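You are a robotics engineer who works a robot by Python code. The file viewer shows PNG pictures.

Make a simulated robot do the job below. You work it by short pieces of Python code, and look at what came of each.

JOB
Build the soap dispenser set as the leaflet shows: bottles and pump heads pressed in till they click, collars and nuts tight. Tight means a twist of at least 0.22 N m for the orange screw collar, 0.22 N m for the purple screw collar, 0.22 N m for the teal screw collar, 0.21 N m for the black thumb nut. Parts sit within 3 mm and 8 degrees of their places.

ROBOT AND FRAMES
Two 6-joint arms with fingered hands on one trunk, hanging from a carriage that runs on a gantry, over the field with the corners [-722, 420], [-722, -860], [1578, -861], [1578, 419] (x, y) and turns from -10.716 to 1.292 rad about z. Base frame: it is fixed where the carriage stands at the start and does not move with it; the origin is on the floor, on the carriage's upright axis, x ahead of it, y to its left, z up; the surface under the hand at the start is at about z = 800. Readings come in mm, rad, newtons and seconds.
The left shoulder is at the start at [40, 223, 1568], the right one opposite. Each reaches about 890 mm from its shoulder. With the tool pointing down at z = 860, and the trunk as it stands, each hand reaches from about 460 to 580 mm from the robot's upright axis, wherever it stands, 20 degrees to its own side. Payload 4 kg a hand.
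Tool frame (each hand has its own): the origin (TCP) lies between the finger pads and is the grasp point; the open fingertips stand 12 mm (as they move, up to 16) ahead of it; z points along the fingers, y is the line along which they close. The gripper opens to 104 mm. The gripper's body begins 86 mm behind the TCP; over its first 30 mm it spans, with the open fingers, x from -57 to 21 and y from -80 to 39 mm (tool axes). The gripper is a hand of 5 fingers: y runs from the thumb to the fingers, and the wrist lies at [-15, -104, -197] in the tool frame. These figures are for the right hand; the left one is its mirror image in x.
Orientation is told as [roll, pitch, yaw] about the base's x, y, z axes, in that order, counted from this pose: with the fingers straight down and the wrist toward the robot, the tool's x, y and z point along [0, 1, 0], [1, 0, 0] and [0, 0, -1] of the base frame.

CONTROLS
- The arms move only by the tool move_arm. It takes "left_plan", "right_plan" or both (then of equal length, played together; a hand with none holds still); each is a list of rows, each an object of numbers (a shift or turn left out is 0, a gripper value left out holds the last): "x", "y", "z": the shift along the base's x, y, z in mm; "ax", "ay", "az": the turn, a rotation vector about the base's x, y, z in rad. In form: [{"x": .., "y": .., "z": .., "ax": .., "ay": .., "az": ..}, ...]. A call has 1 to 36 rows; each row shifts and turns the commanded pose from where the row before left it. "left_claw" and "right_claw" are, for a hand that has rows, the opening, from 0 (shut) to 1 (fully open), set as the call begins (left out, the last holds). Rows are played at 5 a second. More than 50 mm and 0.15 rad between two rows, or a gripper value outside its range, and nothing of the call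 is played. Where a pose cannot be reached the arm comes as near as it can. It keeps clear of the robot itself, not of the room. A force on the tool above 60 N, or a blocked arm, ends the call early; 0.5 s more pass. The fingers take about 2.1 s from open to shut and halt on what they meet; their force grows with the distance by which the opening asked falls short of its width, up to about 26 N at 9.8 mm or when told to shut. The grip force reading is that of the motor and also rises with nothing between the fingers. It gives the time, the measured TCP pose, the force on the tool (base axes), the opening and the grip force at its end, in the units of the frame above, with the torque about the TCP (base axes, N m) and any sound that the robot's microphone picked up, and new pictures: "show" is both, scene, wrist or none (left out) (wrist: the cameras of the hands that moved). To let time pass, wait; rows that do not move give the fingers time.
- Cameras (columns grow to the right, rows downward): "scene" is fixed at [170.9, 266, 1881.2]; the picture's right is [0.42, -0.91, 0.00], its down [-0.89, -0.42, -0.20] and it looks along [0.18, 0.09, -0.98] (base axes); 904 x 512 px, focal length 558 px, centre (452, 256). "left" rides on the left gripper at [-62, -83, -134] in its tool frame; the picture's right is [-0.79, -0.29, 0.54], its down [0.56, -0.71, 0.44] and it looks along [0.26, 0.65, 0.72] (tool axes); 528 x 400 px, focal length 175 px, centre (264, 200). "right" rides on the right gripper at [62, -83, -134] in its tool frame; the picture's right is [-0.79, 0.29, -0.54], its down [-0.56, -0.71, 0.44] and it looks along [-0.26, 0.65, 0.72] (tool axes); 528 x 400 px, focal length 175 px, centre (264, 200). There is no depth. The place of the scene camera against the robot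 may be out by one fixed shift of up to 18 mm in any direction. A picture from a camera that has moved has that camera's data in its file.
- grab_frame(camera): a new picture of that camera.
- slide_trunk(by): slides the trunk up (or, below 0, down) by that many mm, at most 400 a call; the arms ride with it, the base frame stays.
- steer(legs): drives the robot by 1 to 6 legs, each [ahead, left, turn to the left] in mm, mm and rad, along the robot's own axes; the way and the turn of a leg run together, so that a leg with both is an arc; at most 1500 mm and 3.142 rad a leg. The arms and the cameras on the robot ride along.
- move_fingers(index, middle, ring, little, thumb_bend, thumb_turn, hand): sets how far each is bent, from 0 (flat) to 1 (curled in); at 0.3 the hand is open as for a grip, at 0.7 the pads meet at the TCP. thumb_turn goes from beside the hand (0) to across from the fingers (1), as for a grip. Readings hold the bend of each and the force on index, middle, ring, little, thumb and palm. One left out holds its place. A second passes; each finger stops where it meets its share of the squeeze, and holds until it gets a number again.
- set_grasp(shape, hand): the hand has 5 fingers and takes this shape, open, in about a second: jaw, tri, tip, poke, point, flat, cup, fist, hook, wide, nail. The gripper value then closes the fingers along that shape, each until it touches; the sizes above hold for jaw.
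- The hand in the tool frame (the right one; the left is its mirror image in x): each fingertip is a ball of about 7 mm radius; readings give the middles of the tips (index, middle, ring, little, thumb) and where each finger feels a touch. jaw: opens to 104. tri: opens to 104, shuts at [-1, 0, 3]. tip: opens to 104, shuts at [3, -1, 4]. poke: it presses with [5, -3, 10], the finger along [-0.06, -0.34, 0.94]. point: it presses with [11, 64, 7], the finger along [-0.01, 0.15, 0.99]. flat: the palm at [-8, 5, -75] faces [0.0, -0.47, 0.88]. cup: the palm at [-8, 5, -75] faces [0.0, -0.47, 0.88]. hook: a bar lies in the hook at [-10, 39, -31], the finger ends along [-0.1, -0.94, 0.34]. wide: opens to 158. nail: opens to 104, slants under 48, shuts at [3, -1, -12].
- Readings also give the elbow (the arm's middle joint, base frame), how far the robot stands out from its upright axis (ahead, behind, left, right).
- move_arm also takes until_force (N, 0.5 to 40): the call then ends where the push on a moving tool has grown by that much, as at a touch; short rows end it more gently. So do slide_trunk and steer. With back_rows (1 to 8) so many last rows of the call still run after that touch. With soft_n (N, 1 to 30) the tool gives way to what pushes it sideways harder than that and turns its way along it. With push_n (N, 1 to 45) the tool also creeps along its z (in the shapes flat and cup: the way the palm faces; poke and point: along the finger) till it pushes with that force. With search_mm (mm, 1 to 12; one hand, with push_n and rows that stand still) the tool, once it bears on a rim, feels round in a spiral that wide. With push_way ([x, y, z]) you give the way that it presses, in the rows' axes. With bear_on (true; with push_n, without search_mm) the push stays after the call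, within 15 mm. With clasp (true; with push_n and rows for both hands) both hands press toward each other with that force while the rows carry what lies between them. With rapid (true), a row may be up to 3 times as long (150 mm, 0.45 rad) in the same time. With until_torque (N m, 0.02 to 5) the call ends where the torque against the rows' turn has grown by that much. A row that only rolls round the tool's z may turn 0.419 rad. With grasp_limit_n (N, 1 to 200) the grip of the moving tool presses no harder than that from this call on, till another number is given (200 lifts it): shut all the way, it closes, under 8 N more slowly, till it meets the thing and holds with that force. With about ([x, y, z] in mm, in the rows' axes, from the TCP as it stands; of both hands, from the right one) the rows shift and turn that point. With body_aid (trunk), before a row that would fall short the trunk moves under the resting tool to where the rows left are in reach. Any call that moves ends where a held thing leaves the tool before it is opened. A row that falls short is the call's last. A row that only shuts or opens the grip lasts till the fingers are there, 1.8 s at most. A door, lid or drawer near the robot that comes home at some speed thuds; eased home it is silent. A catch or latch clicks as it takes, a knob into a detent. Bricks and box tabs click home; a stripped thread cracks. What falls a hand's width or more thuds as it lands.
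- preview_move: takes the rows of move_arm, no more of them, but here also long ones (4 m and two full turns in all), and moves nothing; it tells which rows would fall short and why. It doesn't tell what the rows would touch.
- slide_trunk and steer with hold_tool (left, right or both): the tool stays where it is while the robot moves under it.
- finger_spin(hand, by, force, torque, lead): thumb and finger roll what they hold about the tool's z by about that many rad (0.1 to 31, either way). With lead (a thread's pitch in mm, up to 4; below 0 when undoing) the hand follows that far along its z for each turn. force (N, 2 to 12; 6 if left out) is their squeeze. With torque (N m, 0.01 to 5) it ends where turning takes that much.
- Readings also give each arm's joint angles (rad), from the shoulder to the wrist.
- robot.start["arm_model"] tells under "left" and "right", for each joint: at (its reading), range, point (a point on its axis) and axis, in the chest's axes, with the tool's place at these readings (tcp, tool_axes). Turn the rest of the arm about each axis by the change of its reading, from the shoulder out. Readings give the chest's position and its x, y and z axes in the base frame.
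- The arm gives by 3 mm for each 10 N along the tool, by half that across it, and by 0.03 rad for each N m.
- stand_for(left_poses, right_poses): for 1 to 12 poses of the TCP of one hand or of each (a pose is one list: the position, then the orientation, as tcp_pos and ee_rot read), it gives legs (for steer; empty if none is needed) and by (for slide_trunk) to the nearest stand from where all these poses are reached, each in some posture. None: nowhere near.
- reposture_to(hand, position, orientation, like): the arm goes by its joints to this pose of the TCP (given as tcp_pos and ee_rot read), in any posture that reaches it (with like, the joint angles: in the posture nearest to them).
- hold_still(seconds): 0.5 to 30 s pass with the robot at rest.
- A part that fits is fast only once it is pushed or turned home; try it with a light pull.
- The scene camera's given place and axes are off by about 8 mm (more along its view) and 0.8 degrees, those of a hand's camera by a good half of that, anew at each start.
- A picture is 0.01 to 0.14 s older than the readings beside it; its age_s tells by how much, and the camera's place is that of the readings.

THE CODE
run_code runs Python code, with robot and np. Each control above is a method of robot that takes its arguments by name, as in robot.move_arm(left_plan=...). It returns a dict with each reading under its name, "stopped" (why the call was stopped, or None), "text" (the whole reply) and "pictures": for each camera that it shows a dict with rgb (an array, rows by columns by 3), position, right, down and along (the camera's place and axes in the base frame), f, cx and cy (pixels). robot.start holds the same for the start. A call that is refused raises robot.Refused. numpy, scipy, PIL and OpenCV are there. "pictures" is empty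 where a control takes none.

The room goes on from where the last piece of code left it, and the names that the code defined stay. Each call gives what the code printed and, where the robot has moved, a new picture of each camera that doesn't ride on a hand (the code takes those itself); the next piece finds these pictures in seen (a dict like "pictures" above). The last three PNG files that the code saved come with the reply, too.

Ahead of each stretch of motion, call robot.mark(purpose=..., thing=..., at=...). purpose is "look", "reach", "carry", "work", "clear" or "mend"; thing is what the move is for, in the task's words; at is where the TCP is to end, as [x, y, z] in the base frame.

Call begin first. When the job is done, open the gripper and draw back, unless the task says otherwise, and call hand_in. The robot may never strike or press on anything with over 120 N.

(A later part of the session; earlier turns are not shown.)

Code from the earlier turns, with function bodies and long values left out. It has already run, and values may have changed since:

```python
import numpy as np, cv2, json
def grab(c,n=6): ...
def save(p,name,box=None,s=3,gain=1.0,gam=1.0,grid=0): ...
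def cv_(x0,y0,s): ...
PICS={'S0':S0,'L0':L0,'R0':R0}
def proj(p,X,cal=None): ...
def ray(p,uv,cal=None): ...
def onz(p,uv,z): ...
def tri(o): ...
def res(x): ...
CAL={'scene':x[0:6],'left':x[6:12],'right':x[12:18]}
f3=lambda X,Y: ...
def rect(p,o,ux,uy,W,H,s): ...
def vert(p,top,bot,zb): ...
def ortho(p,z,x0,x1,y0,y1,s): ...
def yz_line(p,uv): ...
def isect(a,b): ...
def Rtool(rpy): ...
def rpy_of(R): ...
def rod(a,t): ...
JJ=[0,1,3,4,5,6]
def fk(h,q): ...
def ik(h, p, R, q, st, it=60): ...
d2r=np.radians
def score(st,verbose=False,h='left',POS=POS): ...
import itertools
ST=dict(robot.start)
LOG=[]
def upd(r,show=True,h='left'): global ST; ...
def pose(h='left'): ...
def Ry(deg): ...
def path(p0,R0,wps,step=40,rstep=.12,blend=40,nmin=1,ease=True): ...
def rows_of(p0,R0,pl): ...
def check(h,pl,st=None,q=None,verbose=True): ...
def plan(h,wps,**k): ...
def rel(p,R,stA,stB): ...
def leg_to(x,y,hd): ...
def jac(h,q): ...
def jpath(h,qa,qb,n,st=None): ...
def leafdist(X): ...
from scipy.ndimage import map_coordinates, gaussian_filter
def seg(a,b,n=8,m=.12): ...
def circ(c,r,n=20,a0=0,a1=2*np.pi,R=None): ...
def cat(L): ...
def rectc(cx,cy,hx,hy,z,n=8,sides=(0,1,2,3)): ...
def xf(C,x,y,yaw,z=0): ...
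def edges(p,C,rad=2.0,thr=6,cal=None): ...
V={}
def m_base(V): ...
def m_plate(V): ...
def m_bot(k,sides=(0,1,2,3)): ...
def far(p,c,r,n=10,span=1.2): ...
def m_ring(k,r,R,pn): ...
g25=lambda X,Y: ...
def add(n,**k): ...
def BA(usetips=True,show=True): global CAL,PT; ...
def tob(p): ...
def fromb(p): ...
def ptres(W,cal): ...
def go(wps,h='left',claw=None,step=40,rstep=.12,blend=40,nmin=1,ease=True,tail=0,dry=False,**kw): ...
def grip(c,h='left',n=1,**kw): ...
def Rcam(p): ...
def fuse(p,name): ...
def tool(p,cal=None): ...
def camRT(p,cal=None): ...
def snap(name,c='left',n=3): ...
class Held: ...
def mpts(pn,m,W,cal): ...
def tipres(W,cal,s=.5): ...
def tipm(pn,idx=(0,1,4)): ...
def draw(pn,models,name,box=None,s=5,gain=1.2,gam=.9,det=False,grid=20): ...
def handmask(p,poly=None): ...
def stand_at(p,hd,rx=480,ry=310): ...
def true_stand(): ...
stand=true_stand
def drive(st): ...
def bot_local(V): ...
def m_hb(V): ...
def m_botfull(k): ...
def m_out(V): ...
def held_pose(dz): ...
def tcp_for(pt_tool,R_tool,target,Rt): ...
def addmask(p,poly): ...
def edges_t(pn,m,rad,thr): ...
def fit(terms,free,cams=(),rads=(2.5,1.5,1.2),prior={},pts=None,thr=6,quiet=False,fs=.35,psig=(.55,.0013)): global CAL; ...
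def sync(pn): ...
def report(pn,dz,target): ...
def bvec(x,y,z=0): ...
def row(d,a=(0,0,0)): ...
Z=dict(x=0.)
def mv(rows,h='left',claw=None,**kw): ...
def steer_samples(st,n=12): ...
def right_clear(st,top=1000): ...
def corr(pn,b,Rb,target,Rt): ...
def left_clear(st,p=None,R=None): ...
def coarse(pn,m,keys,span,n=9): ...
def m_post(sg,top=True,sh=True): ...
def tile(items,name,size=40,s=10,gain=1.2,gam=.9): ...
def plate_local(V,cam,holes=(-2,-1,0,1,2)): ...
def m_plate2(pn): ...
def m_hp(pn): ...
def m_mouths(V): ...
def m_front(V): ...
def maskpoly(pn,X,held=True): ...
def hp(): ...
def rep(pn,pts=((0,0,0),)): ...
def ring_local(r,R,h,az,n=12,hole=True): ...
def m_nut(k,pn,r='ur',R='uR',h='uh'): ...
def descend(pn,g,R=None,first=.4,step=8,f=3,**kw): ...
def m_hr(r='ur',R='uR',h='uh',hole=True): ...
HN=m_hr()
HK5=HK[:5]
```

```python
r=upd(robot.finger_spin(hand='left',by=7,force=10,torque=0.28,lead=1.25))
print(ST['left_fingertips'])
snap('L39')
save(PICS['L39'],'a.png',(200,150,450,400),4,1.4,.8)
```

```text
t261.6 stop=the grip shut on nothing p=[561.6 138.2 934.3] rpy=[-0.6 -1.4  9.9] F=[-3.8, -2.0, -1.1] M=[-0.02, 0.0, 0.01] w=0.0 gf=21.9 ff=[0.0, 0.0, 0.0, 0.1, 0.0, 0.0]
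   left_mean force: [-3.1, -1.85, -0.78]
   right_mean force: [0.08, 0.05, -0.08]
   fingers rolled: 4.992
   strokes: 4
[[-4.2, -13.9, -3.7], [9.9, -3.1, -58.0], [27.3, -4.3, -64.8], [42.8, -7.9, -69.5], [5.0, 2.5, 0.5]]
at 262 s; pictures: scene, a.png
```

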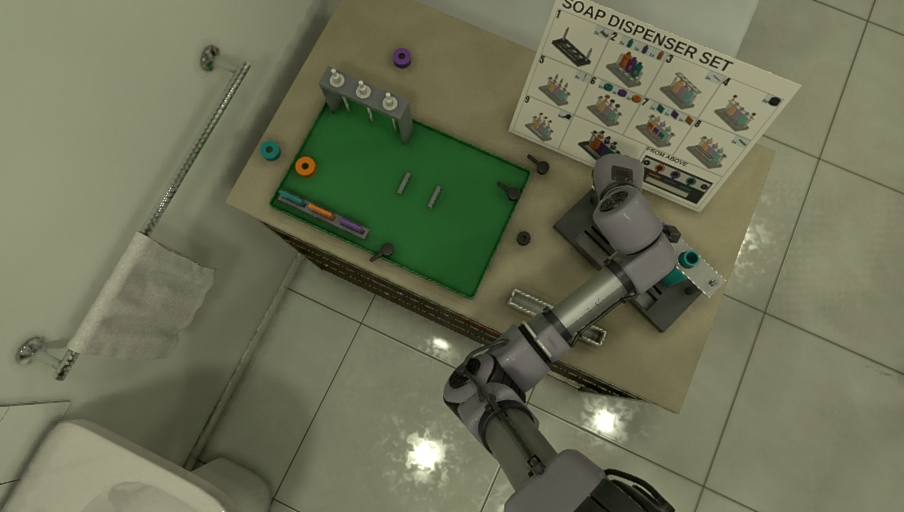

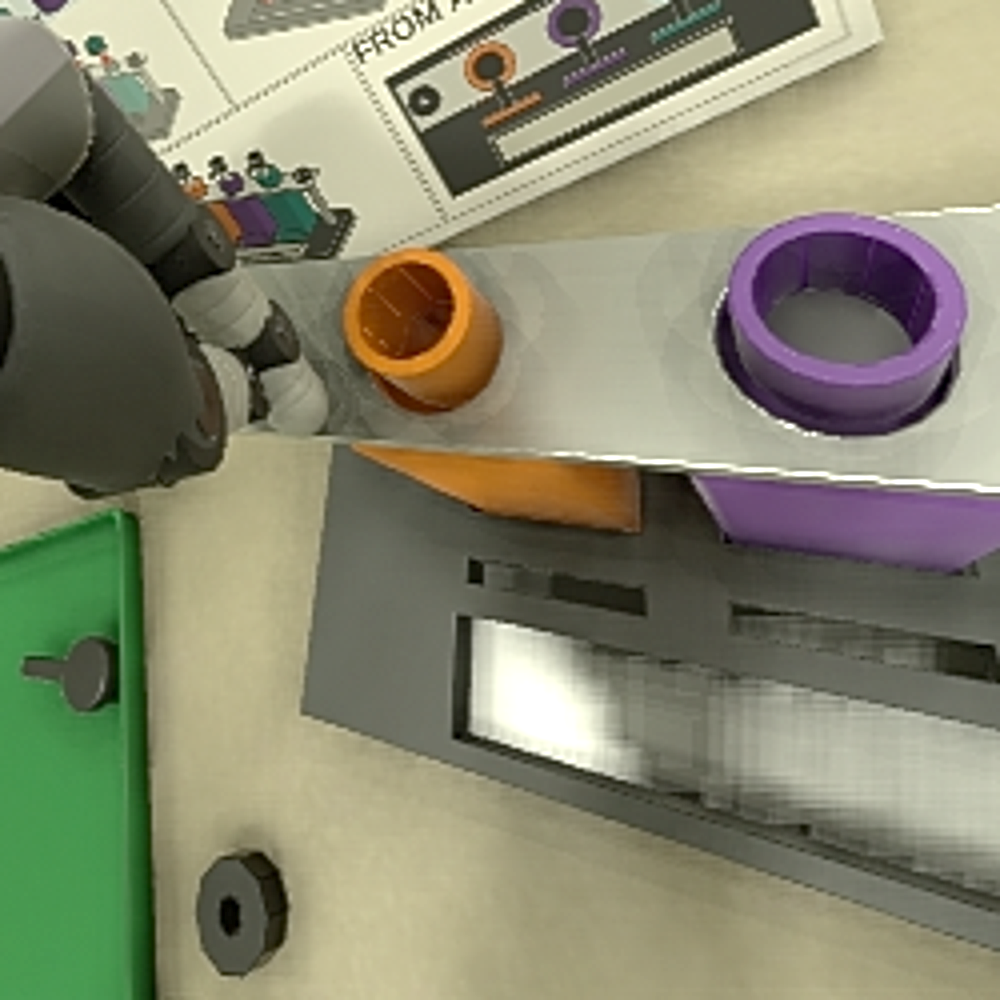

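```python
snap('S12','scene',6)
BOLD=dict(bx=V['bx'],by=V['by'],bw=V['bw'])
V['bx']+=2;V['by']+=8
def coarse_s(pn,m,keys,span,n=9):
    p=PICS[pn]
    if 'sm' not in p: p['sm']=[gaussian_filter(p['f32'][...,c],.5) for c in range(3)]
    best=(-1,None);V0=[V[k] for k in keys]
    for ds in itertools.product(*[np.linspace(-s,s,n) for s in span]):
        W=dict(V);W.update({k:v+d for k,v,d in zip(keys,V0,ds)})
        X,T=mpts(pn,m,W,CAL);u=proj(p,X);t=proj(p,X+.05*T)-u;t/=np.linalg.norm(t,axis=1)[:,None];nn=np.c_[-t[:,1],t[:,0]]
        a=u+1*nn;c=u-1*nn
        g=np.sqrt(sum((map_coordinates(ch,[a[:,1],a[:,0]],order=1,mode='nearest')-map_coordinates(ch,[c[:,1],c[:,0]],order=1,mode='nearest'))**2 for ch in p['sm']))
        s=np.sqrt(np.minimum(g,60)).sum()
        if s>best[0]: best=(s,{k:W[k] for k in keys})
    V.update(best[1]);print('coarse',{k:round(float(v),1) for k,v in best[1].items()})
coarse_s('L39',m_front,['bx','by','bw'],[8,8,2.4],13)
fit([('L39',m_front),('S12',m_front),('L39',m_mouths)],['bx','by','bw'],('L39',),rads=(2.5,1.5,1.2),thr=5)
print(BOLD)
tp,tR=tool(PICS['L39']);print('nut in tool',tR.T@(fromb([0,125.2,938.8])-tp),tp)
draw('L39',[m_front,m_mouths,m_post(1)],'a.png',(200,150,450,400),5,1.4,.8)
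save(PICS['S12'],'b.png',(540,150,740,340),6,1.3,.85,20)
```

```text
coarse {'bx': 533.2, 'by': 38.9, 'bw': -21.5}
bx=533.92(0.22), by=39.16(0.18), bw=-21.40(0.10)
L39 [ 0.65 -0.1   0.78] [-0.03  0.04  0.04] sd [0.25 0.21 0.28]
L39:46:0.17 S12:69:0.16 L39:23:0.54
{'bx': np.float64(527.1845771038152), 'by': np.float64(28.26650730820917), 'bw': np.float64(-21.121661612441553)}
nut in tool [13.59 20.93 -2.93] [561.42 138.69 935.54]
a.png box [200, 150, 450, 400] s 5
at 263 s; pictures: a.png, b.png
```

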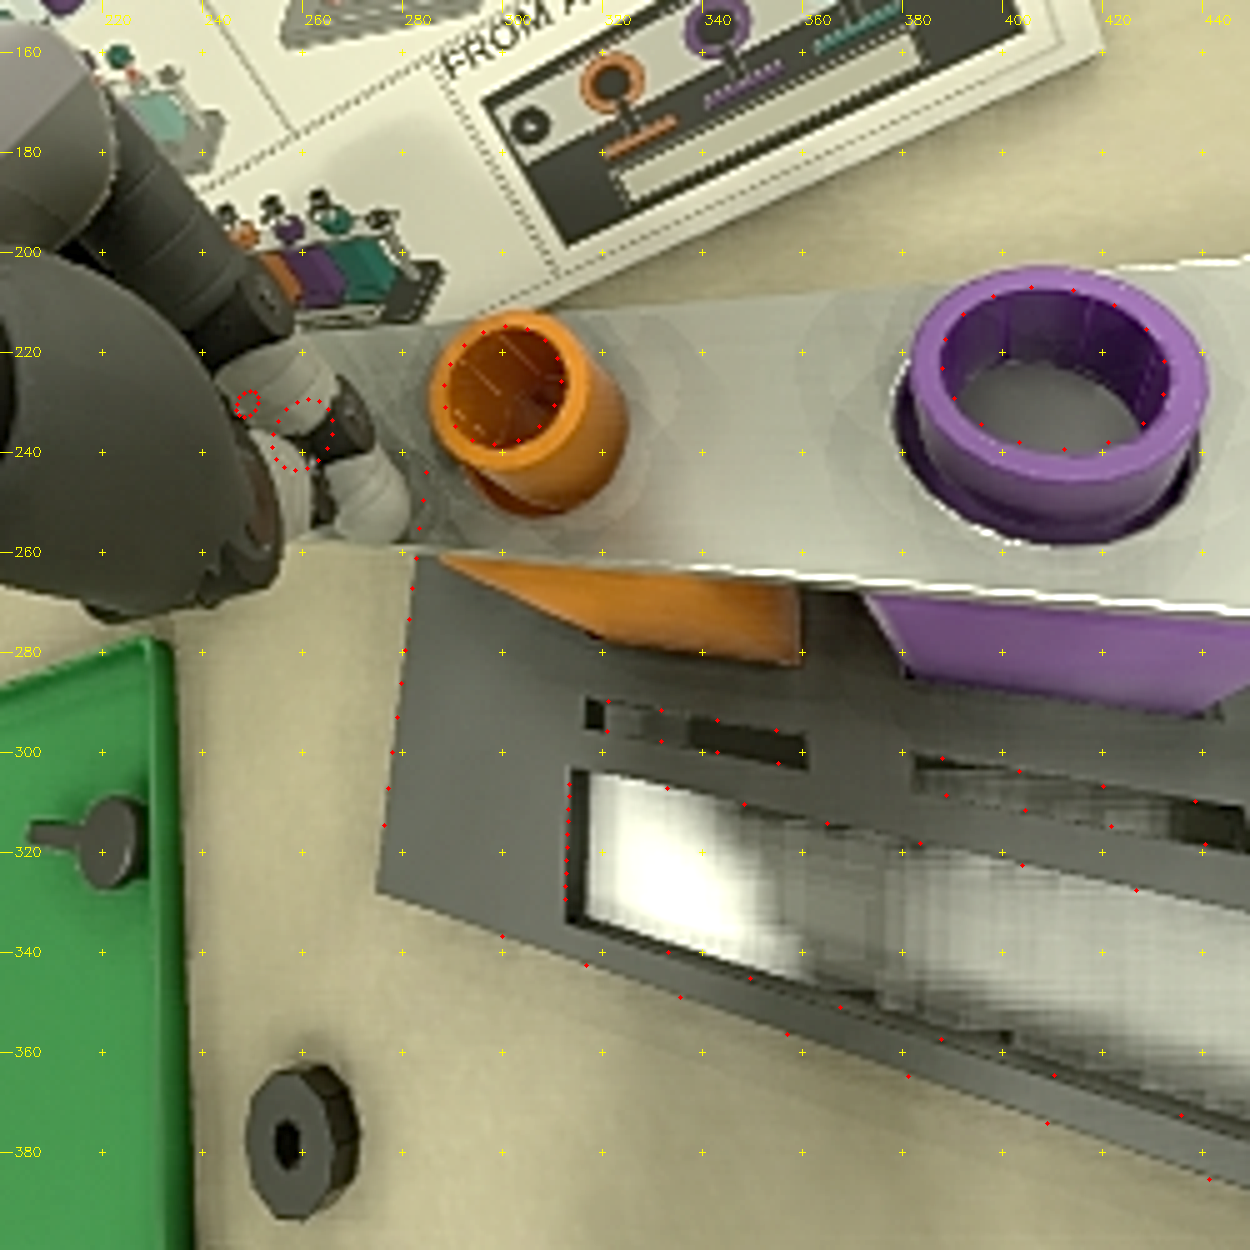

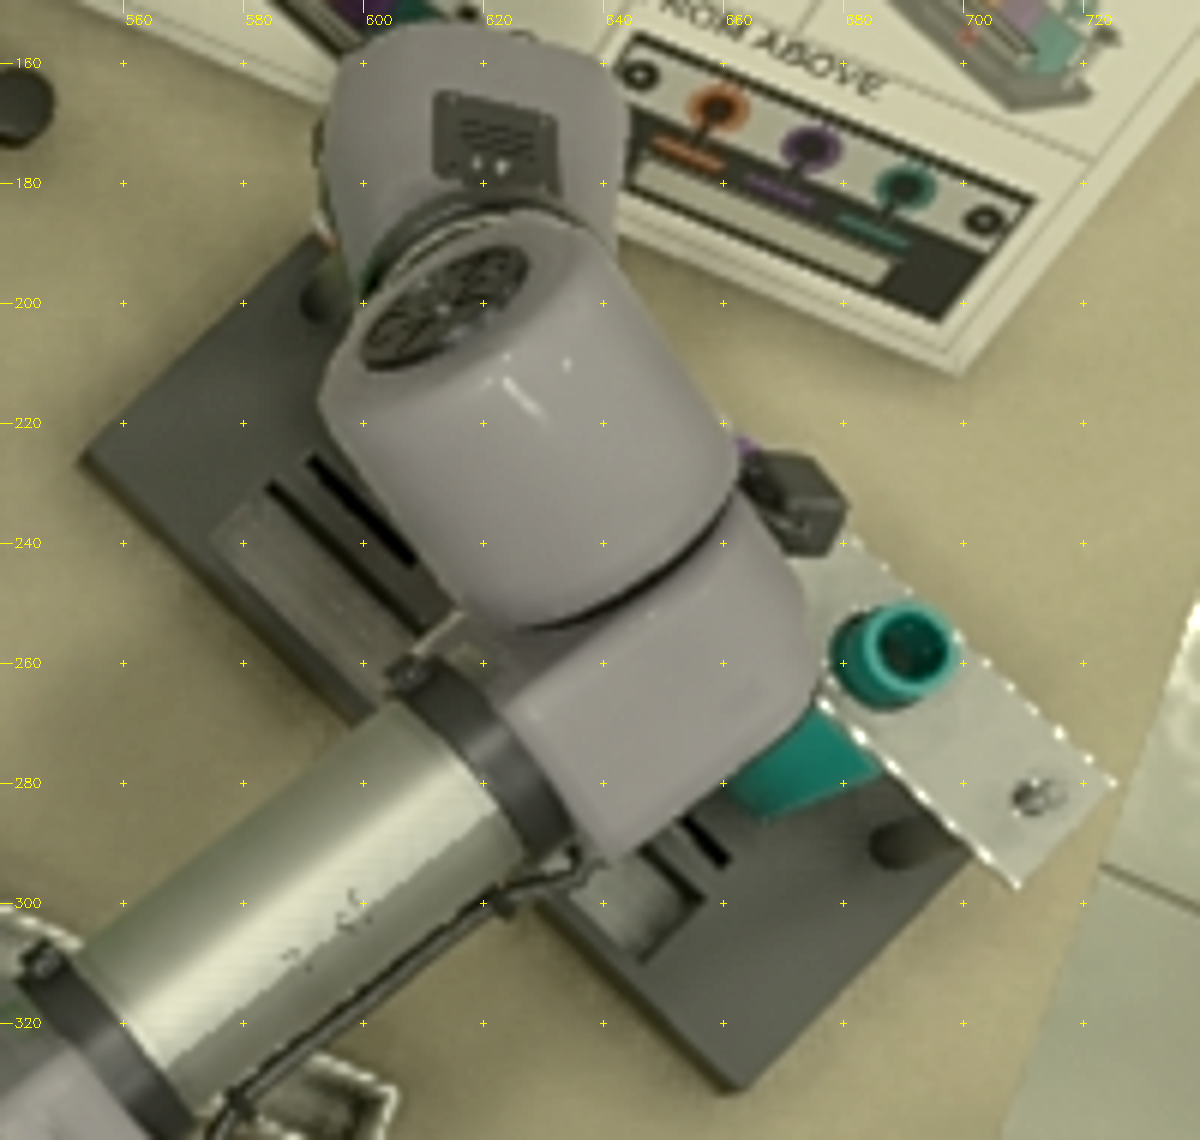

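```python
sync('L39');p0,R0_=pose()
N1=fromb([0,125.2,0])
robot.mark(purpose='mend',thing='black thumb nut',at=[N1[0],N1[1],938])
go([(p0+[-3,-2,6],None),(p0+[-2,0,40],Ry(10))],step=10,blend=4)
upd(robot.set_grasp(shape='tri',hand='left'))
TRI=np.array([0.3,-1.0,0])
g=N1-Ry(10)@TRI
go([((g[0],g[1],962),Ry(10))],step=6,claw=0.40,tail=3)
print(ST['left_fingertips'])
snap('L40')
V['n1x'],V['n1y'],V['n1z']=fromb([0,125.2,939])
fit([('L40',m_front),('L40',m_mouths)],['bx','by','bw'],('L40',),rads=(2,1.2),thr=5,prior=dict(bx=.5,by=.5,bw=.2))
V['n1x'],V['n1y'],V['n1z']=fromb([0,125.2,939])
fit([('L40',m_nut('n1','L40'))],['n1x','n1y','n1z'],rads=(2,1.2),thr=4,prior=dict(n1x=.3,n1y=.3))
draw('L40',[m_nut('n1','L40'),m_front,m_mouths],'a.png',(220,180,400,330),7,1.4,.8)
```

```text
t264.5 stop=None p=[560.1 139.1 976. ] rpy=[ 0.2 -0.5  9.8] F=[0.2, -0.1, -0.3] M=[0.03, 0.03, -0.05] w=0.0 gf=12.2 ff=[0.1, 0.0, 0.0, 0.0, 0.1, 0.1]
   left joints allow a turn about the tool's z of: [2.269, -1.396]
t265.5 stop=None p=[560.  139.1 975.8] rpy=[ 0.2 -0.5  9.8] F=[0.5, 0.7, -1.8] M=[0.02, 0.02, -0.01] w=95.6 gf=0.1 ff=[0.0, 0.0, 0.0, 0.1, 0.0, 0.1]
t267.8 stop=None p=[580.7 153.9 962.3] rpy=[-0.1  0.   9.9] F=[-0.6, -0.7, 0.2] M=[0.01, 0.0, -0.02] w=41.7 gf=0.1 ff=[0.0, 0.0, 0.0, 0.0, 0.0, 0.0]
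   left_mean force: [0.48, 0.19, -0.28]
   right_mean force: [-0.19, -0.04, -0.19]
   left joints allow a turn about the tool's z of: [2.269, -1.571]
[[-8.5, 27.4, 3.5], [9.8, 28.2, 4.0], [26.1, -6.5, -55.7], [41.6, -9.3, -62.9], [-0.4, -28.0, 2.6]]
bx=533.70(0.38), by=39.18(0.38), bw=-21.48(0.11)
L40 [ 0.26 -0.03 -0.03] [-0.04  0.03  0.02] sd [0.38 0.38 0.28]
L40:41:0.15 L40:20:0.30
n1x=579.56(0.23), n1y=155.64(0.24), n1z=939.18(0.60)
L40:23:0.23
a.png box [220, 180, 400, 330] s 7
at 268 s; pictures: scene, a.png
```

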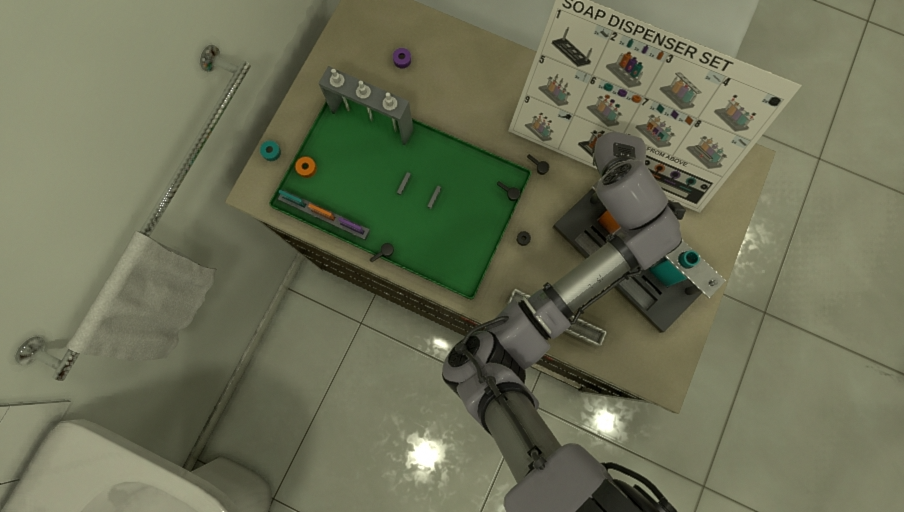

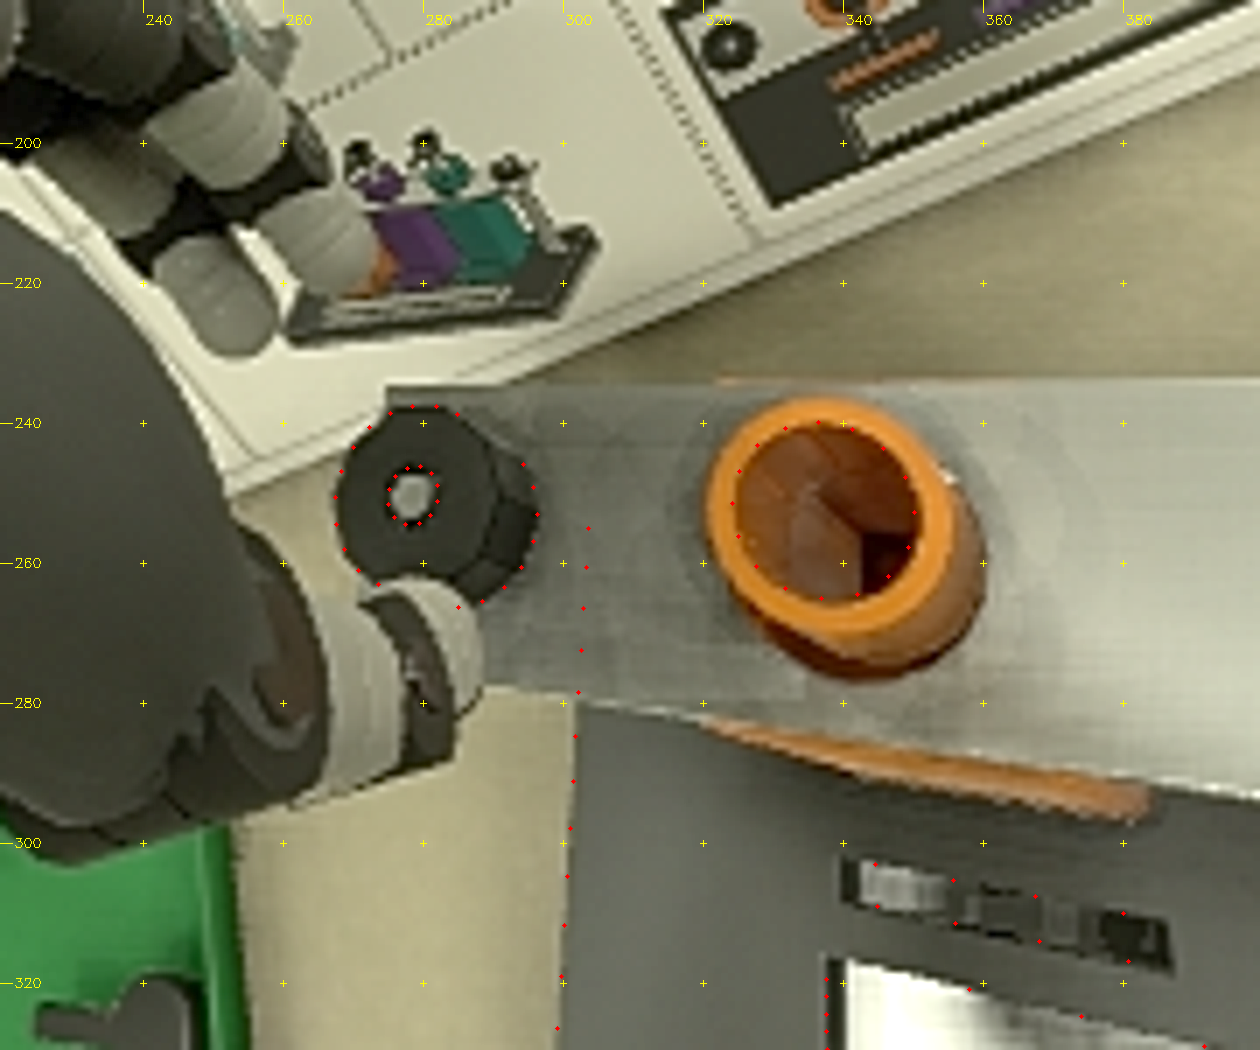

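```python
TRI=np.array([0.6,0.3,0])
N1=np.array([V['n1x'],V['n1y'],0])
g=N1-Ry(10)@TRI;g[2]=937.6
descend('L40',g,Ry(10),first=.3,step=6)
grip(0,n=5,grasp_limit_n=200)
robot.mark(purpose='work',thing='black thumb nut',at=g.tolist())
ab=(Ry(10)@TRI).tolist()
r=mv([row((0,0,0),(0,0,-.04))]*14,about=ab,until_torque=.25)
print(ST['left_fingertips'])
```

```text
t269.2 stop=None p=[579.3 155.  937.7] rpy=[-0.1  0.1  9.9] F=[0.0, -0.4, 0.0] M=[0.03, -0.01, 0.02] w=42.1 gf=0.1 ff=[0.1, 0.0, 0.0, 0.0, 0.1, 0.0]
   left joints allow a turn about the tool's z of: [2.793, -1.745]
t271.5 stop=None p=[579.  155.1 937.9] rpy=[-0.1  0.  10. ] F=[-1.6, -0.5, 0.6] M=[0.06, -0.05, 0.03] w=17.3 gf=25.9 ff=[12.7, 10.4, 0.1, 0.1, 23.8, 0.1]
   left_mean force: [-0.27, -0.02, 0.04]
   left_touch: [[-4.5, 12.6, 3.8], [5.6, 11.1, 5.7], -, -, [0.1, -13.0, 3.1]]
   right_mean force: [0.04, 0.03, -0.04]
   left joints allow a turn about the tool's z of: [2.793, -1.745]
   tips [[-7.3, 16.6, 4.7], [9.6, 14.0, 4.6], [27.0, -5.2, -63.7], [41.6, -8.8, -69.4], [-0.5, -18.3, 2.7]]
t275.5 stop=stopped in row 10 (left hand): the torque grew by the amount asked; the commanded pose is now the measured one p=[578.6 157.  937.3] rpy=[ 0.2 -0.3 -8.4] F=[-0.8, 0.0, -0.5] M=[0.09, -0.12, 0.24] w=16.8 gf=25.4 ff=[14.5, 18.5, 0.0, 0.0, 26.5, 0.0]
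   left_touch: [[-5.4, 13.5, 3.4], [6.1, 11.0, 8.4], -, -, [-0.2, -13.1, 1.6]]
   left joints allow a turn about the tool's z of: [2.793, -2.094]
   stopped in row 10 (left hand): the torque grew by the amount asked; the commanded pose is now the measured one
[[-7.3, 16.6, 4.7], [9.9, 13.8, 3.2], [26.5, -4.5, -65.6], [42.6, -6.3, -71.0], [-0.6, -17.0, 1.8]]
at 275 s; pictures: scene
```

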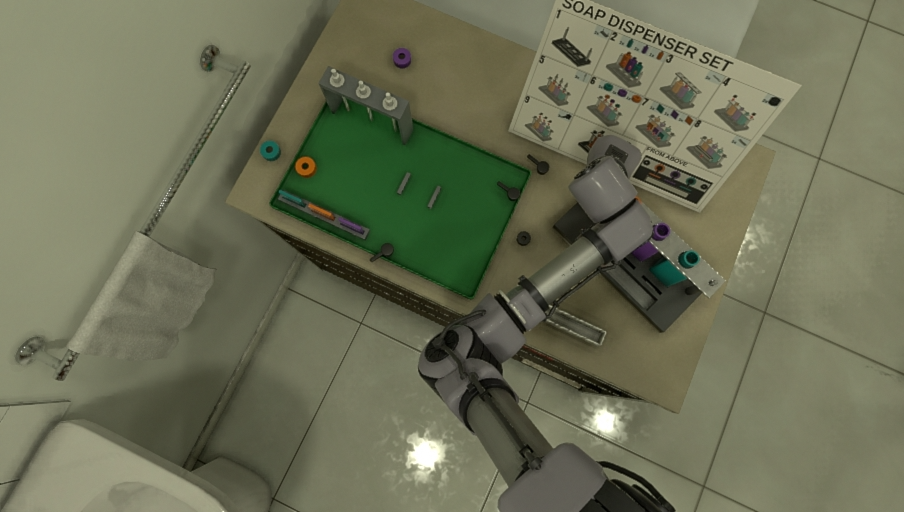

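```python
snap('L41')
ab=(pose()[1]@TRI).tolist()
r=mv([row((0,0,0),(0,0,-.03))]*12,about=ab,until_torque=.12)
print(ST['left_fingertips'])
snap('L42');snap('S13','scene',5)
fit([('L42',m_front),('S13',m_front),('L42',m_mouths)],['bx','by','bw'],('L42',),rads=(2.5,1.5,1.2),thr=5)
def top_view(pn,c,half=22,s=12):
    "ortho view of the plane z=c[2] in base axes"
    y,x=np.meshgrid(np.arange(half,-half,-1/s),np.arange(half,-half,-1/s))
    X=np.stack([x,y,0*x],-1)@rod([0,0,1],d2r(V['bw'])).T+c
    m=proj(PICS[pn],X).astype(np.float32);return cv2.remap(PICS[pn]['rgb'],m[...,0],m[...,1],cv2.INTER_CUBIC)
save(np.hstack([top_view(k,fromb([0,125.2,939])) for k in('L40','L41','L42')]),'a.png',None,1,1.8,.75)
```

```text
t277.8 stop=stopped in row 6 (left hand): the torque grew by the amount asked; the commanded pose is now the measured one p=[578.9 157.  937.3] rpy=[  0.4  -0.3 -15.8] F=[-2.0, 1.7, 0.8] M=[0.09, -0.06, 0.3] w=16.7 gf=26.1 ff=[13.9, 20.2, 0.0, 0.0, 26.4, 0.0]
   left_touch: [[-4.6, 13.9, 4.6], [6.4, 11.5, 7.7], -, -, [-0.5, -13.6, 2.9]]
   left joints allow a turn about the tool's z of: [2.618, -2.269]
   stopped in row 6 (left hand): the torque grew by the amount asked; the commanded pose is now the measured one
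[[-7.3, 16.6, 4.7], [9.9, 13.8, 3.2], [26.5, -4.5, -65.6], [42.6, -6.3, -71.0], [-1.1, -17.6, 3.1]]
bx=533.94(0.18), by=39.02(0.21), bw=-21.41(0.11)
L42 [0.63 0.1  0.73] [-0.01  0.05  0.03] sd [0.25 0.25 0.22]
L42:51:0.20 S13:67:0.17 L42:28:0.32
at 278 s; pictures: scene, a.png
```

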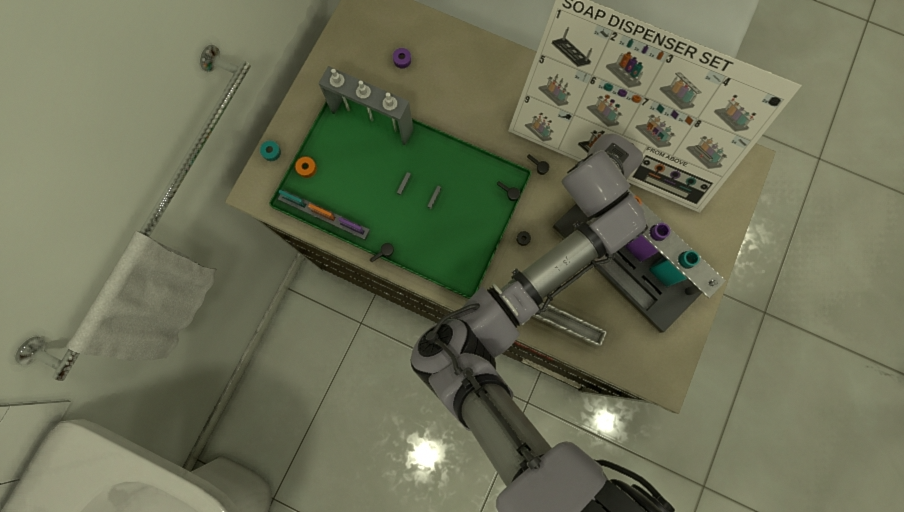

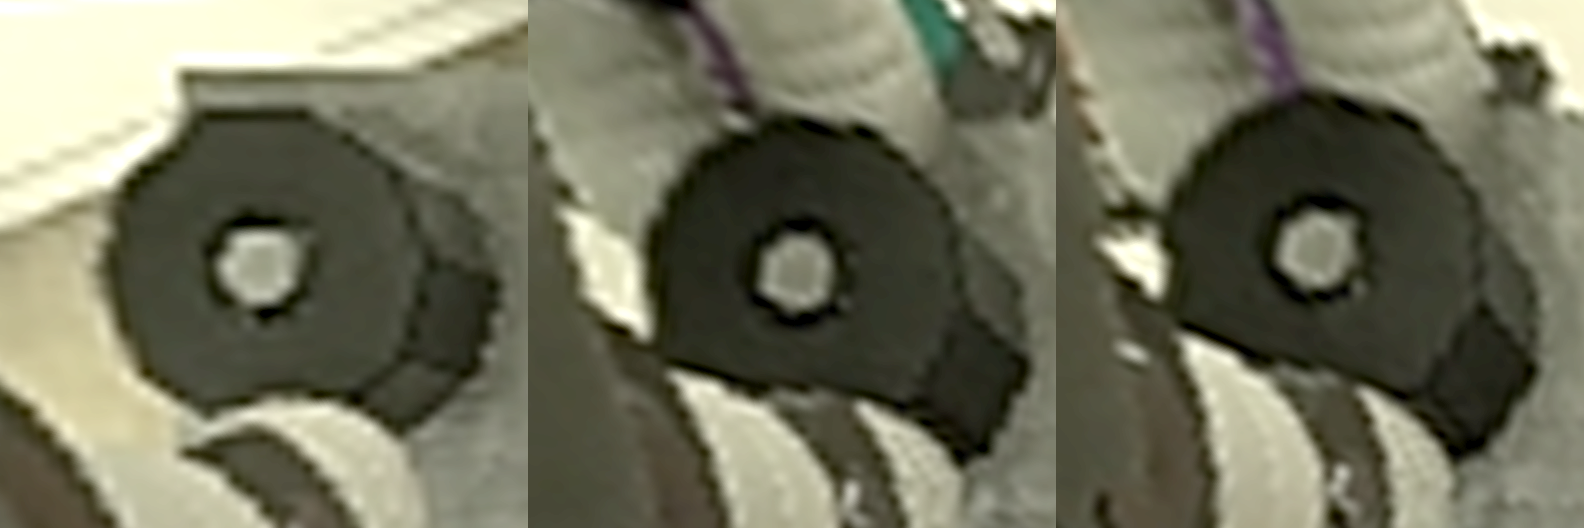

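```python
mv([Z]*2+[row((0,0,1.1),(0,0,.05))]*2,claw=0.33)
grip(0,n=5)
ab=(pose()[1]@TRI).tolist();y0=ST['left_ee_rot'][2]
r=mv([row((0,0,0),(0,0,-.035))]*16,about=ab,until_torque=.30)
print('turned',np.degrees(ST['left_ee_rot'][2]-y0),ST['left_fingertips'])
snap('L43')
fit([('L43',m_front),('L43',m_mouths)],['bx','by','bw'],('L43',),rads=(2.5,1.5,1.2),thr=5)
save(np.hstack([top_view(k,fromb([0,125.2,939])) for k in('L41','L42','L43')]),'a.png',None,1,1.8,.75)
```

```text
t280.1 stop=None p=[579.6 156.4 940.1] rpy=[  0.2  -0.3 -10.8] F=[0.2, -0.2, 0.2] M=[-0.01, -0.01, 0.0] w=34.4 gf=0.1 ff=[0.0, 0.0, 0.0, 0.1, 0.0, 0.0]
   left joints allow a turn about the tool's z of: [2.793, -2.094]
t282.0 stop=None p=[579.5 156.  940. ] rpy=[  0.2  -0.3 -10.8] F=[-1.2, 0.1, -0.3] M=[-0.01, 0.0, 0.05] w=16.7 gf=22.0 ff=[11.9, 8.8, 0.0, 0.1, 20.0, 0.0]
   left_mean force: [0.11, 0.02, 0.05]
   left_touch: [[-4.9, 13.8, 4.0], [5.5, 10.4, 4.8], -, -, [-0.2, -14.4, 2.9]]
   right_mean force: [-0.05, -0.18, 0.2]
   left joints allow a turn about the tool's z of: [2.793, -2.094]
   tips [[-6.7, 16.0, 3.5], [10.5, 13.9, 2.4], [26.8, -5.6, -63.3], [42.0, -8.4, -68.2], [0.3, -18.2, 2.8]]
t284.5 stop=stopped in row 7 (left hand): the torque grew by the amount asked; the commanded pose is now the measured one p=[580.  156.6 938.6] rpy=[  0.7  -0.2 -22.2] F=[-1.6, 2.1, 0.6] M=[0.02, -0.06, 0.3] w=15.9 gf=26.7 ff=[15.1, 19.4, 0.0, 0.0, 28.9, 0.1]
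   left_touch: [[-5.5, 13.1, 3.9], [6.2, 10.1, 8.1], -, -, [-3.1, -14.3, 3.0]]
   left joints allow a turn about the tool's z of: [2.618, -2.443]
   stopped in row 7 (left hand): the torque grew by the amount asked; the commanded pose is now the measured one
turned -11.344564343590301 [[-6.8, 16.6, 3.3], [10.1, 13.6, 3.6], [26.9, -4.4, -66.2], [42.5, -7.3, -70.8], [-2.7, -18.6, 3.6]]
bx=533.28(0.58), by=39.06(0.57), bw=-21.46(0.11)
L43 [ 0.   -0.    1.24] [-0.04  0.04  0.  ] sd [0.55 0.55 0.18]
L43:54:0.19 L43:38:0.21
at 285 s; pictures: scene, a.png
```

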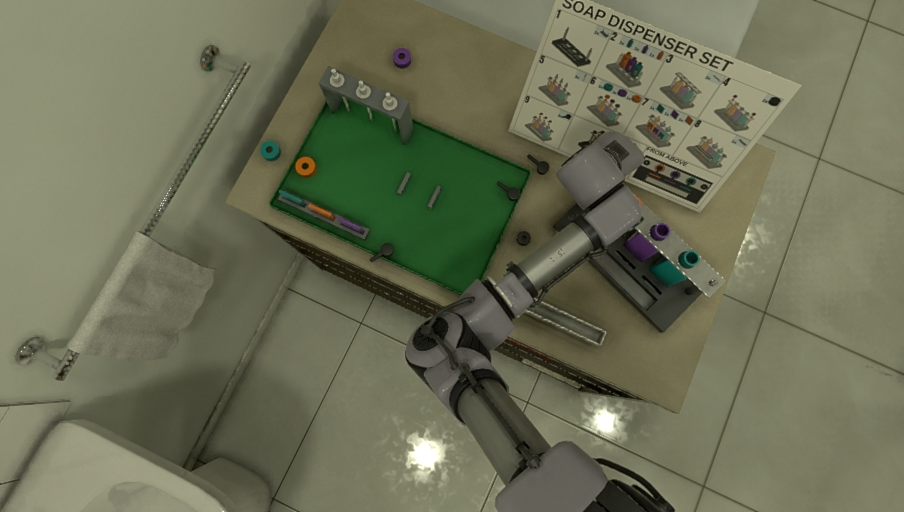

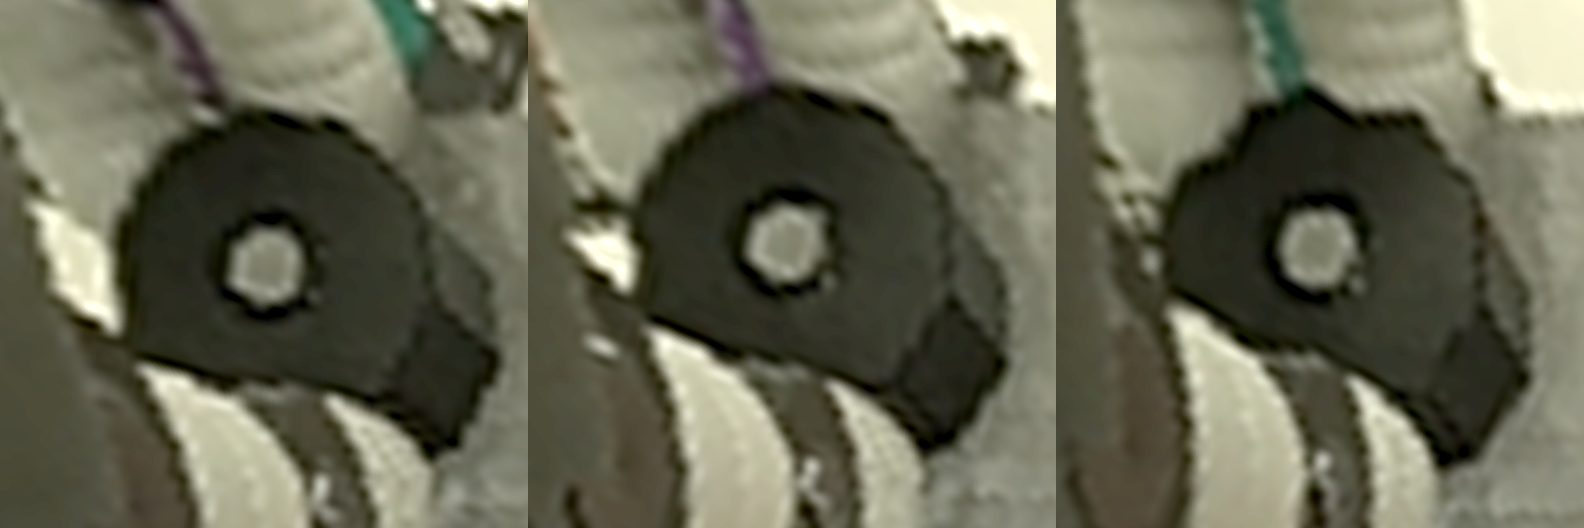

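```python
N2=fromb([0,-125.2,940])
def yaw_range(p,st,y0=-21,mm=.15):
    out=[]
    for sg in(-1,1):
        q=ik('left',p,Ry(y0),[0,.4,0,1.3,0,-.9,0],st)[0];y=y0;mj=0
        while abs(y-y0)<200:
            q2,e,mar,Pj=ik('left',p,Ry(y+5*sg),q,st)
            if e>1 or mar<mm or np.abs(q2-q).max()>.2: break
            q=q2;y+=5*sg
        out.append((y,q[JJ]))
    return out
print(yaw_range(N2,stand()))
for rx,ry in [(480,300),(480,380),(440,350),(520,350),(480,450)]: print(rx,ry,yaw_range(N2,stand_at(N2,-21,rx,ry)))
```

```text
[(-106, array([ 0.32,  0.16,  1.66,  0.83, -1.83, -1.23])), (-11, array([ 0.03, -0.24,  1.88, -0.32, -1.27,  0.1 ]))]
480 300 [(-111, array([ 0.36,  0.35,  1.54,  1.02, -1.84, -1.37])), (79, array([ 0.33, -0.18,  1.39, -0.83, -1.82,  1.64]))]
480 380 [(-111, array([ 0.41,  0.51,  1.38,  1.15, -1.82, -1.5 ])), (84, array([ 0.36,  0.01,  1.37, -0.65, -1.86,  1.68]))]
440 350 [(-116, array([ 0.27,  0.52,  1.6 ,  1.19, -1.85, -1.45])), (79, array([ 0.22, -0.07,  1.57, -0.74, -1.85,  1.58]))]
520 350 [(-111, array([ 0.54,  0.39,  1.23,  1.01, -1.83, -1.54])), (84, array([ 0.48, -0.06,  1.19, -0.69, -1.82,  1.74]))]
480 450 [(-111, array([ 0.51,  0.6 ,  1.14,  1.17, -1.83, -1.68])), (89, array([ 0.4 ,  0.16,  1.3 , -0.49, -1.86,  1.74]))]
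at 285 s; pictures: none, as the robot has not moved
```

```python
sync('L43');p0,_=pose()
robot.mark(purpose='clear',thing='black thumb nut',at=(p0+[0,0,35]).tolist())
mv([Z]*3,claw=0.38)
n2=np.array([V['n2x'],V['n2y'],0]);g=n2-Ry(-5)@TRI
robot.mark(purpose='reach',thing='black thumb nut',at=[g[0],g[1],814])
go([(p0+[0,0,40],None),((g[0]+15,g[1]-5,965),Ry(-5)),((g[0],g[1],900),None),((g[0],g[1],845),None)],step=40,blend=[20,40,20])
snap('L44')
fit([('L44',m_nut('n2','L44')),('L44',m_front)],['n2x','n2y'],('L44',),rads=(2.5,1.2),thr=5,prior=dict(n2x=.5,n2y=.5))
n2=np.array([V['n2x'],V['n2y'],0]);g=n2-Ry(-5)@TRI;g[2]=814.6
descend('L44',g,Ry(-5))
snap('L45')
fit([('L45',m_nut('n2','L45')),('L45',m_front)],[],('L45',),rads=(2.5,1.2),thr=5);print(tool(PICS['L45'])[0],g)
draw('L45',[m_nut('n2','L45')],'a.png',(220,180,340,300),7)
```

```text
t286.3 stop=None p=[580.1 156.5 938.7] rpy=[  0.5  -0.2 -22.6] F=[-0.6, -0.4, -0.7] M=[0.02, 0.01, -0.03] w=40.3 gf=0.0 ff=[0.1, 0.1, 0.1, 0.0, 0.0, 0.0]
   left_mean force: [-0.31, 0.57, 0.06]
   right_mean force: [-0.03, -0.2, 0.24]
   left joints allow a turn about the tool's z of: [2.618, -2.443]
IK WARN 244.76648069116607 0.0
Traceback (most recent call last):
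  File "code75", line 7, in <module>
    go([(p0+[0,0,40],None),((g[0]+15,g[1]-5,965),Ry(-5)),((g[0],g[1],900),None),((g[0],g[1],845),None)],step=40,blend=[20,40,20])
    ~~^^^^^^^^^^^^^^^^^^^^^^^^^^^^^^^^^^^^^^^^^^^^^^^^^^^^^^^^^^^^^^^^^^^^^^^^^^^^^^^^^^^^^^^^^^^^^^^^^^^^^^^^^^^^^^^^^^^^^^^^^^^
  File "code20", line 13, in go
    assert 'every row is in reach' in tx,tx
           ^^^^^^^^^^^^^^^^^^^^^^^^^^^^^
AssertionError: left hand would fall short: row 4, 5 (row 4: the arm can't take that pose from this posture; short by 5.0 mm and 0.017 rad; another posture of the arm reaches the last pose; with body_aid the robot looks for a place from which the rows are in reach)
left fingertips at the last pose, as now bent (base frame): [[481.0, 240.0, 841.0], [482.0, 258.0, 841.0], [450.0, 277.0, 901.0], [448.0, 293.0, 907.0], [427.0, 252.0, 842.0]]
at 286 s; pictures: scene
```

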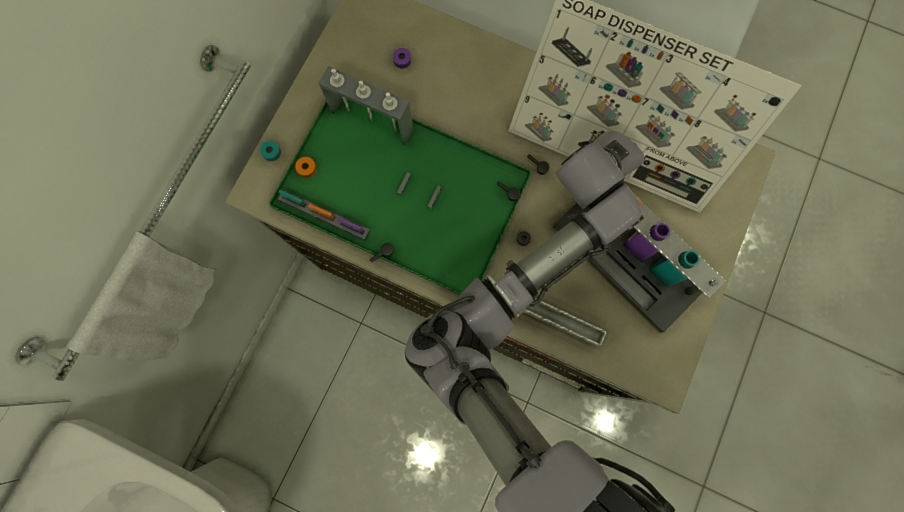

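```python
W_=[(p0+[0,0,36],None),((545,212,960),Ry(-15)),((g[0]+8,g[1]-2,875),Ry(-5)),((g[0],g[1],845),None)]
go(W_,step=35,blend=[18,30,15],dry=True)
go(W_,step=35,blend=[18,30,15])
snap('L44')
fit([('L44',m_nut('n2','L44')),('L44',m_front)],['n2x','n2y'],('L44',),rads=(2.5,1.2),thr=5,prior=dict(n2x=.5,n2y=.5))
n2=np.array([V['n2x'],V['n2y'],0]);g=n2-Ry(-5)@TRI;g[2]=814.6
descend('L44',g,Ry(-5))
snap('L45')
fit([('L45',m_nut('n2','L45')),('L45',m_front)],[],('L45',),rads=(2.5,1.2),thr=5);print(tool(PICS['L45'])[0],g)
draw('L45',[m_nut('n2','L45')],'a.png',(220,180,340,300),7)
```

```text
left n=9 err=0.0 margin=0.57 maxjump=0.15 q=[-0.55  0.77  1.75  0.25 -0.59  0.73] elbow=[  68.  346. 1165.] elbow max y=373 min z=1133
t288.5 stop=None p=[454.3 250.3 844.7] rpy=[-0.1 -0.1 -5. ] F=[0.2, -0.2, -0.4] M=[0.0, -0.02, 0.02] w=40.3 gf=0.0 ff=[0.0, 0.0, 0.0, 0.0, 0.0, 0.0]
   left joints allow a turn about the tool's z of: [2.618, -2.269]
n2x=454.65(0.27), n2y=250.13(0.27)
L44 [ 0.25  0.33 -0.46] [-0.01  0.   -0.  ] sd [0.33 0.18 0.35]
L44:30:0.25 L44:62:0.17
t290.2 stop=None p=[454.7 248.  814.7] rpy=[-0.1  0.  -4.9] F=[-0.2, -0.5, -0.1] M=[0.01, 0.0, 0.04] w=40.3 gf=0.1 ff=[0.0, 0.0, 0.0, 0.1, 0.1, 0.0]
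   left joints allow a turn about the tool's z of: [2.967, -2.967]
L45 [ 0.2   0.43 -0.51] [ 0.01  0.   -0.02] sd [0.25 0.14 0.27]
L45:22:0.19 L45:53:0.08
[454.84 248.06 814.34] [454.3  249.56 814.6 ]
a.png box [220, 180, 340, 300] s 7
at 290 s; pictures: scene, a.png
```

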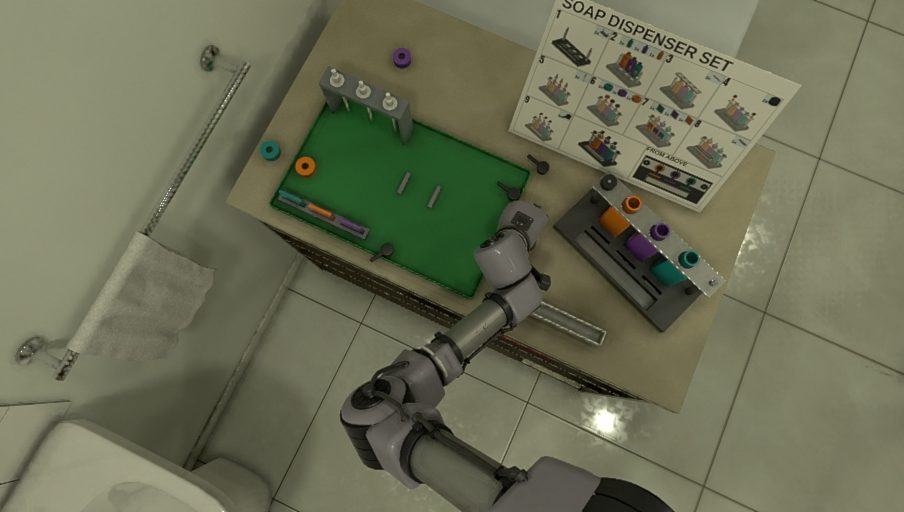

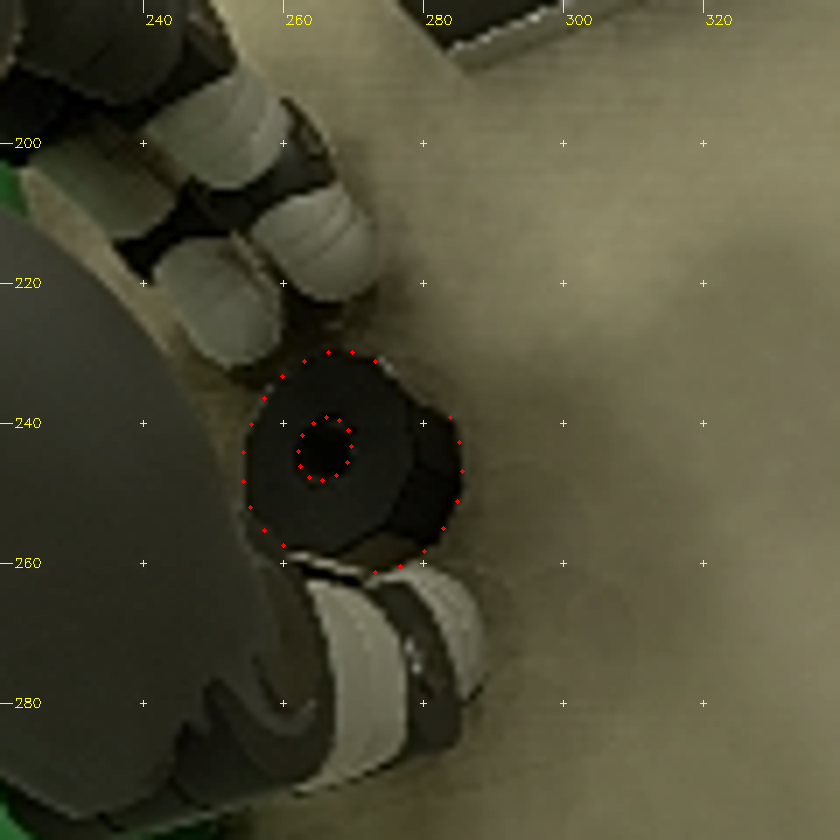

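```python
grip(0,n=4,grasp_limit_n=12)
N2=fromb([0,-125.2,0]);SN2=stand_at(N2,-21,480,340)
robot.mark(purpose='carry',thing='black thumb nut',at=[N2[0],N2[1],945])
p0,_=pose();p1,R1=rel((N2[0],N2[1],980),Ry(-21),SN2,stand())
go([(p0+[0,0,45],None),((495,215,950),Ry(-12)),((520,150,980),None),(p1,R1)],step=38,blend=[25,30,30])
drive(SN2)
snap('L46')
V.update(hx=.8,hy=.3,hz=.2,hrx=0,hry=0,hrz=0)
coarse('L46',HN,['hx','hy'],[2.5,2.5],11)
fit([('L46',HN)],HK5,rads=(1.5,1.2),thr=4,prior=dict(hx=1.5,hy=1.5,hz=.8,hrx=3,hry=3))
V['px'],V['py'],_=fromb([-1,1.2,0]);V['pw']=V['bw']
fit([('L46',m_front),('L46',m_mouths)],[],('L46',),rads=(2,1.2),thr=5)
rep('L46',((0,0,0),(0,0,13.8)))
draw('L46',[HN,m_post(-1,True,False),m_front,m_mouths],'a.png',(180,180,400,380),6,1.4,.8)
```

```text
t292.1 stop=None p=[454.8 248.1 814.8] rpy=[-0.1  0.  -4.9] F=[-0.1, -0.4, 1.7] M=[-0.01, -0.01, 0.0] w=20.5 gf=8.4 ff=[3.0, 4.9, 0.0, 0.0, 7.7, 0.1]
   left_mean force: [0.28, -0.04, 0.26]
   left_touch: [[-4.1, 13.0, 3.6], [6.9, 13.2, 3.7], -, -, [-1.2, -13.0, 2.5]]
   right_mean force: [-0.03, 0.12, -0.1]
   left joints allow a turn about the tool's z of: [2.967, -2.967]
   tips [[-7.1, 17.2, 3.6], [10.9, 17.8, 4.2], [26.3, -7.1, -61.3], [41.4, -9.0, -65.5], [-0.9, -18.1, 2.9]]
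t294.8 stop=None p=[530.5  34.4 978.7] rpy=[  0.3   0.2 -21.7] F=[0.2, 0.4, 0.2] M=[-0.02, 0.05, -0.03] w=19.8 gf=8.8 ff=[3.2, 5.9, 0.1, 0.1, 8.0, 0.0]
   left_touch: [[-3.4, 13.4, 4.4], [8.1, 14.1, 4.1], -, -, [0.5, -12.3, 3.0]]
   left joints allow a turn about the tool's z of: [1.745, -1.92]
t296.4 stop=None p=[488.5 -74.7 979.2] rpy=[  0.3   0.1 -21.2] F=[0.5, -0.1, -1.8] M=[0.04, -0.04, 0.01] w=19.8 gf=8.5 ff=[3.2, 5.9, 0.1, 0.2, 8.1, 0.0]
   left_touch: [[-2.5, 13.5, 3.5], [8.0, 14.0, 4.5], -, -, [-0.2, -11.5, 2.9]]
   stand [ -82.1  -221.6    -0.37 1391.4 ] wanted [ -82.49 -222.86   -0.37 1391.6 ]
coarse {'hx': np.float64(2.3), 'hy': np.float64(1.3)}
hx=2.26(0.35), hy=1.36(0.43), hz=0.19(0.67), hrx=1.46(1.94), hry=-0.52(1.83)
L46:31:0.19
L46 [-0.06  0.08  0.26] [-0.02  0.01  0.02] sd [0.24 0.24 0.38]
L46:74:0.15 L46:13:0.82
held in base axes [array([   1.1 , -120.07,  978.9 ]), array([   0.73, -120.13,  965.11])] rpy [-0.22  1.54  0.34]
a.png box [180, 180, 400, 380] s 6
at 296 s; pictures: scene, a.png
```

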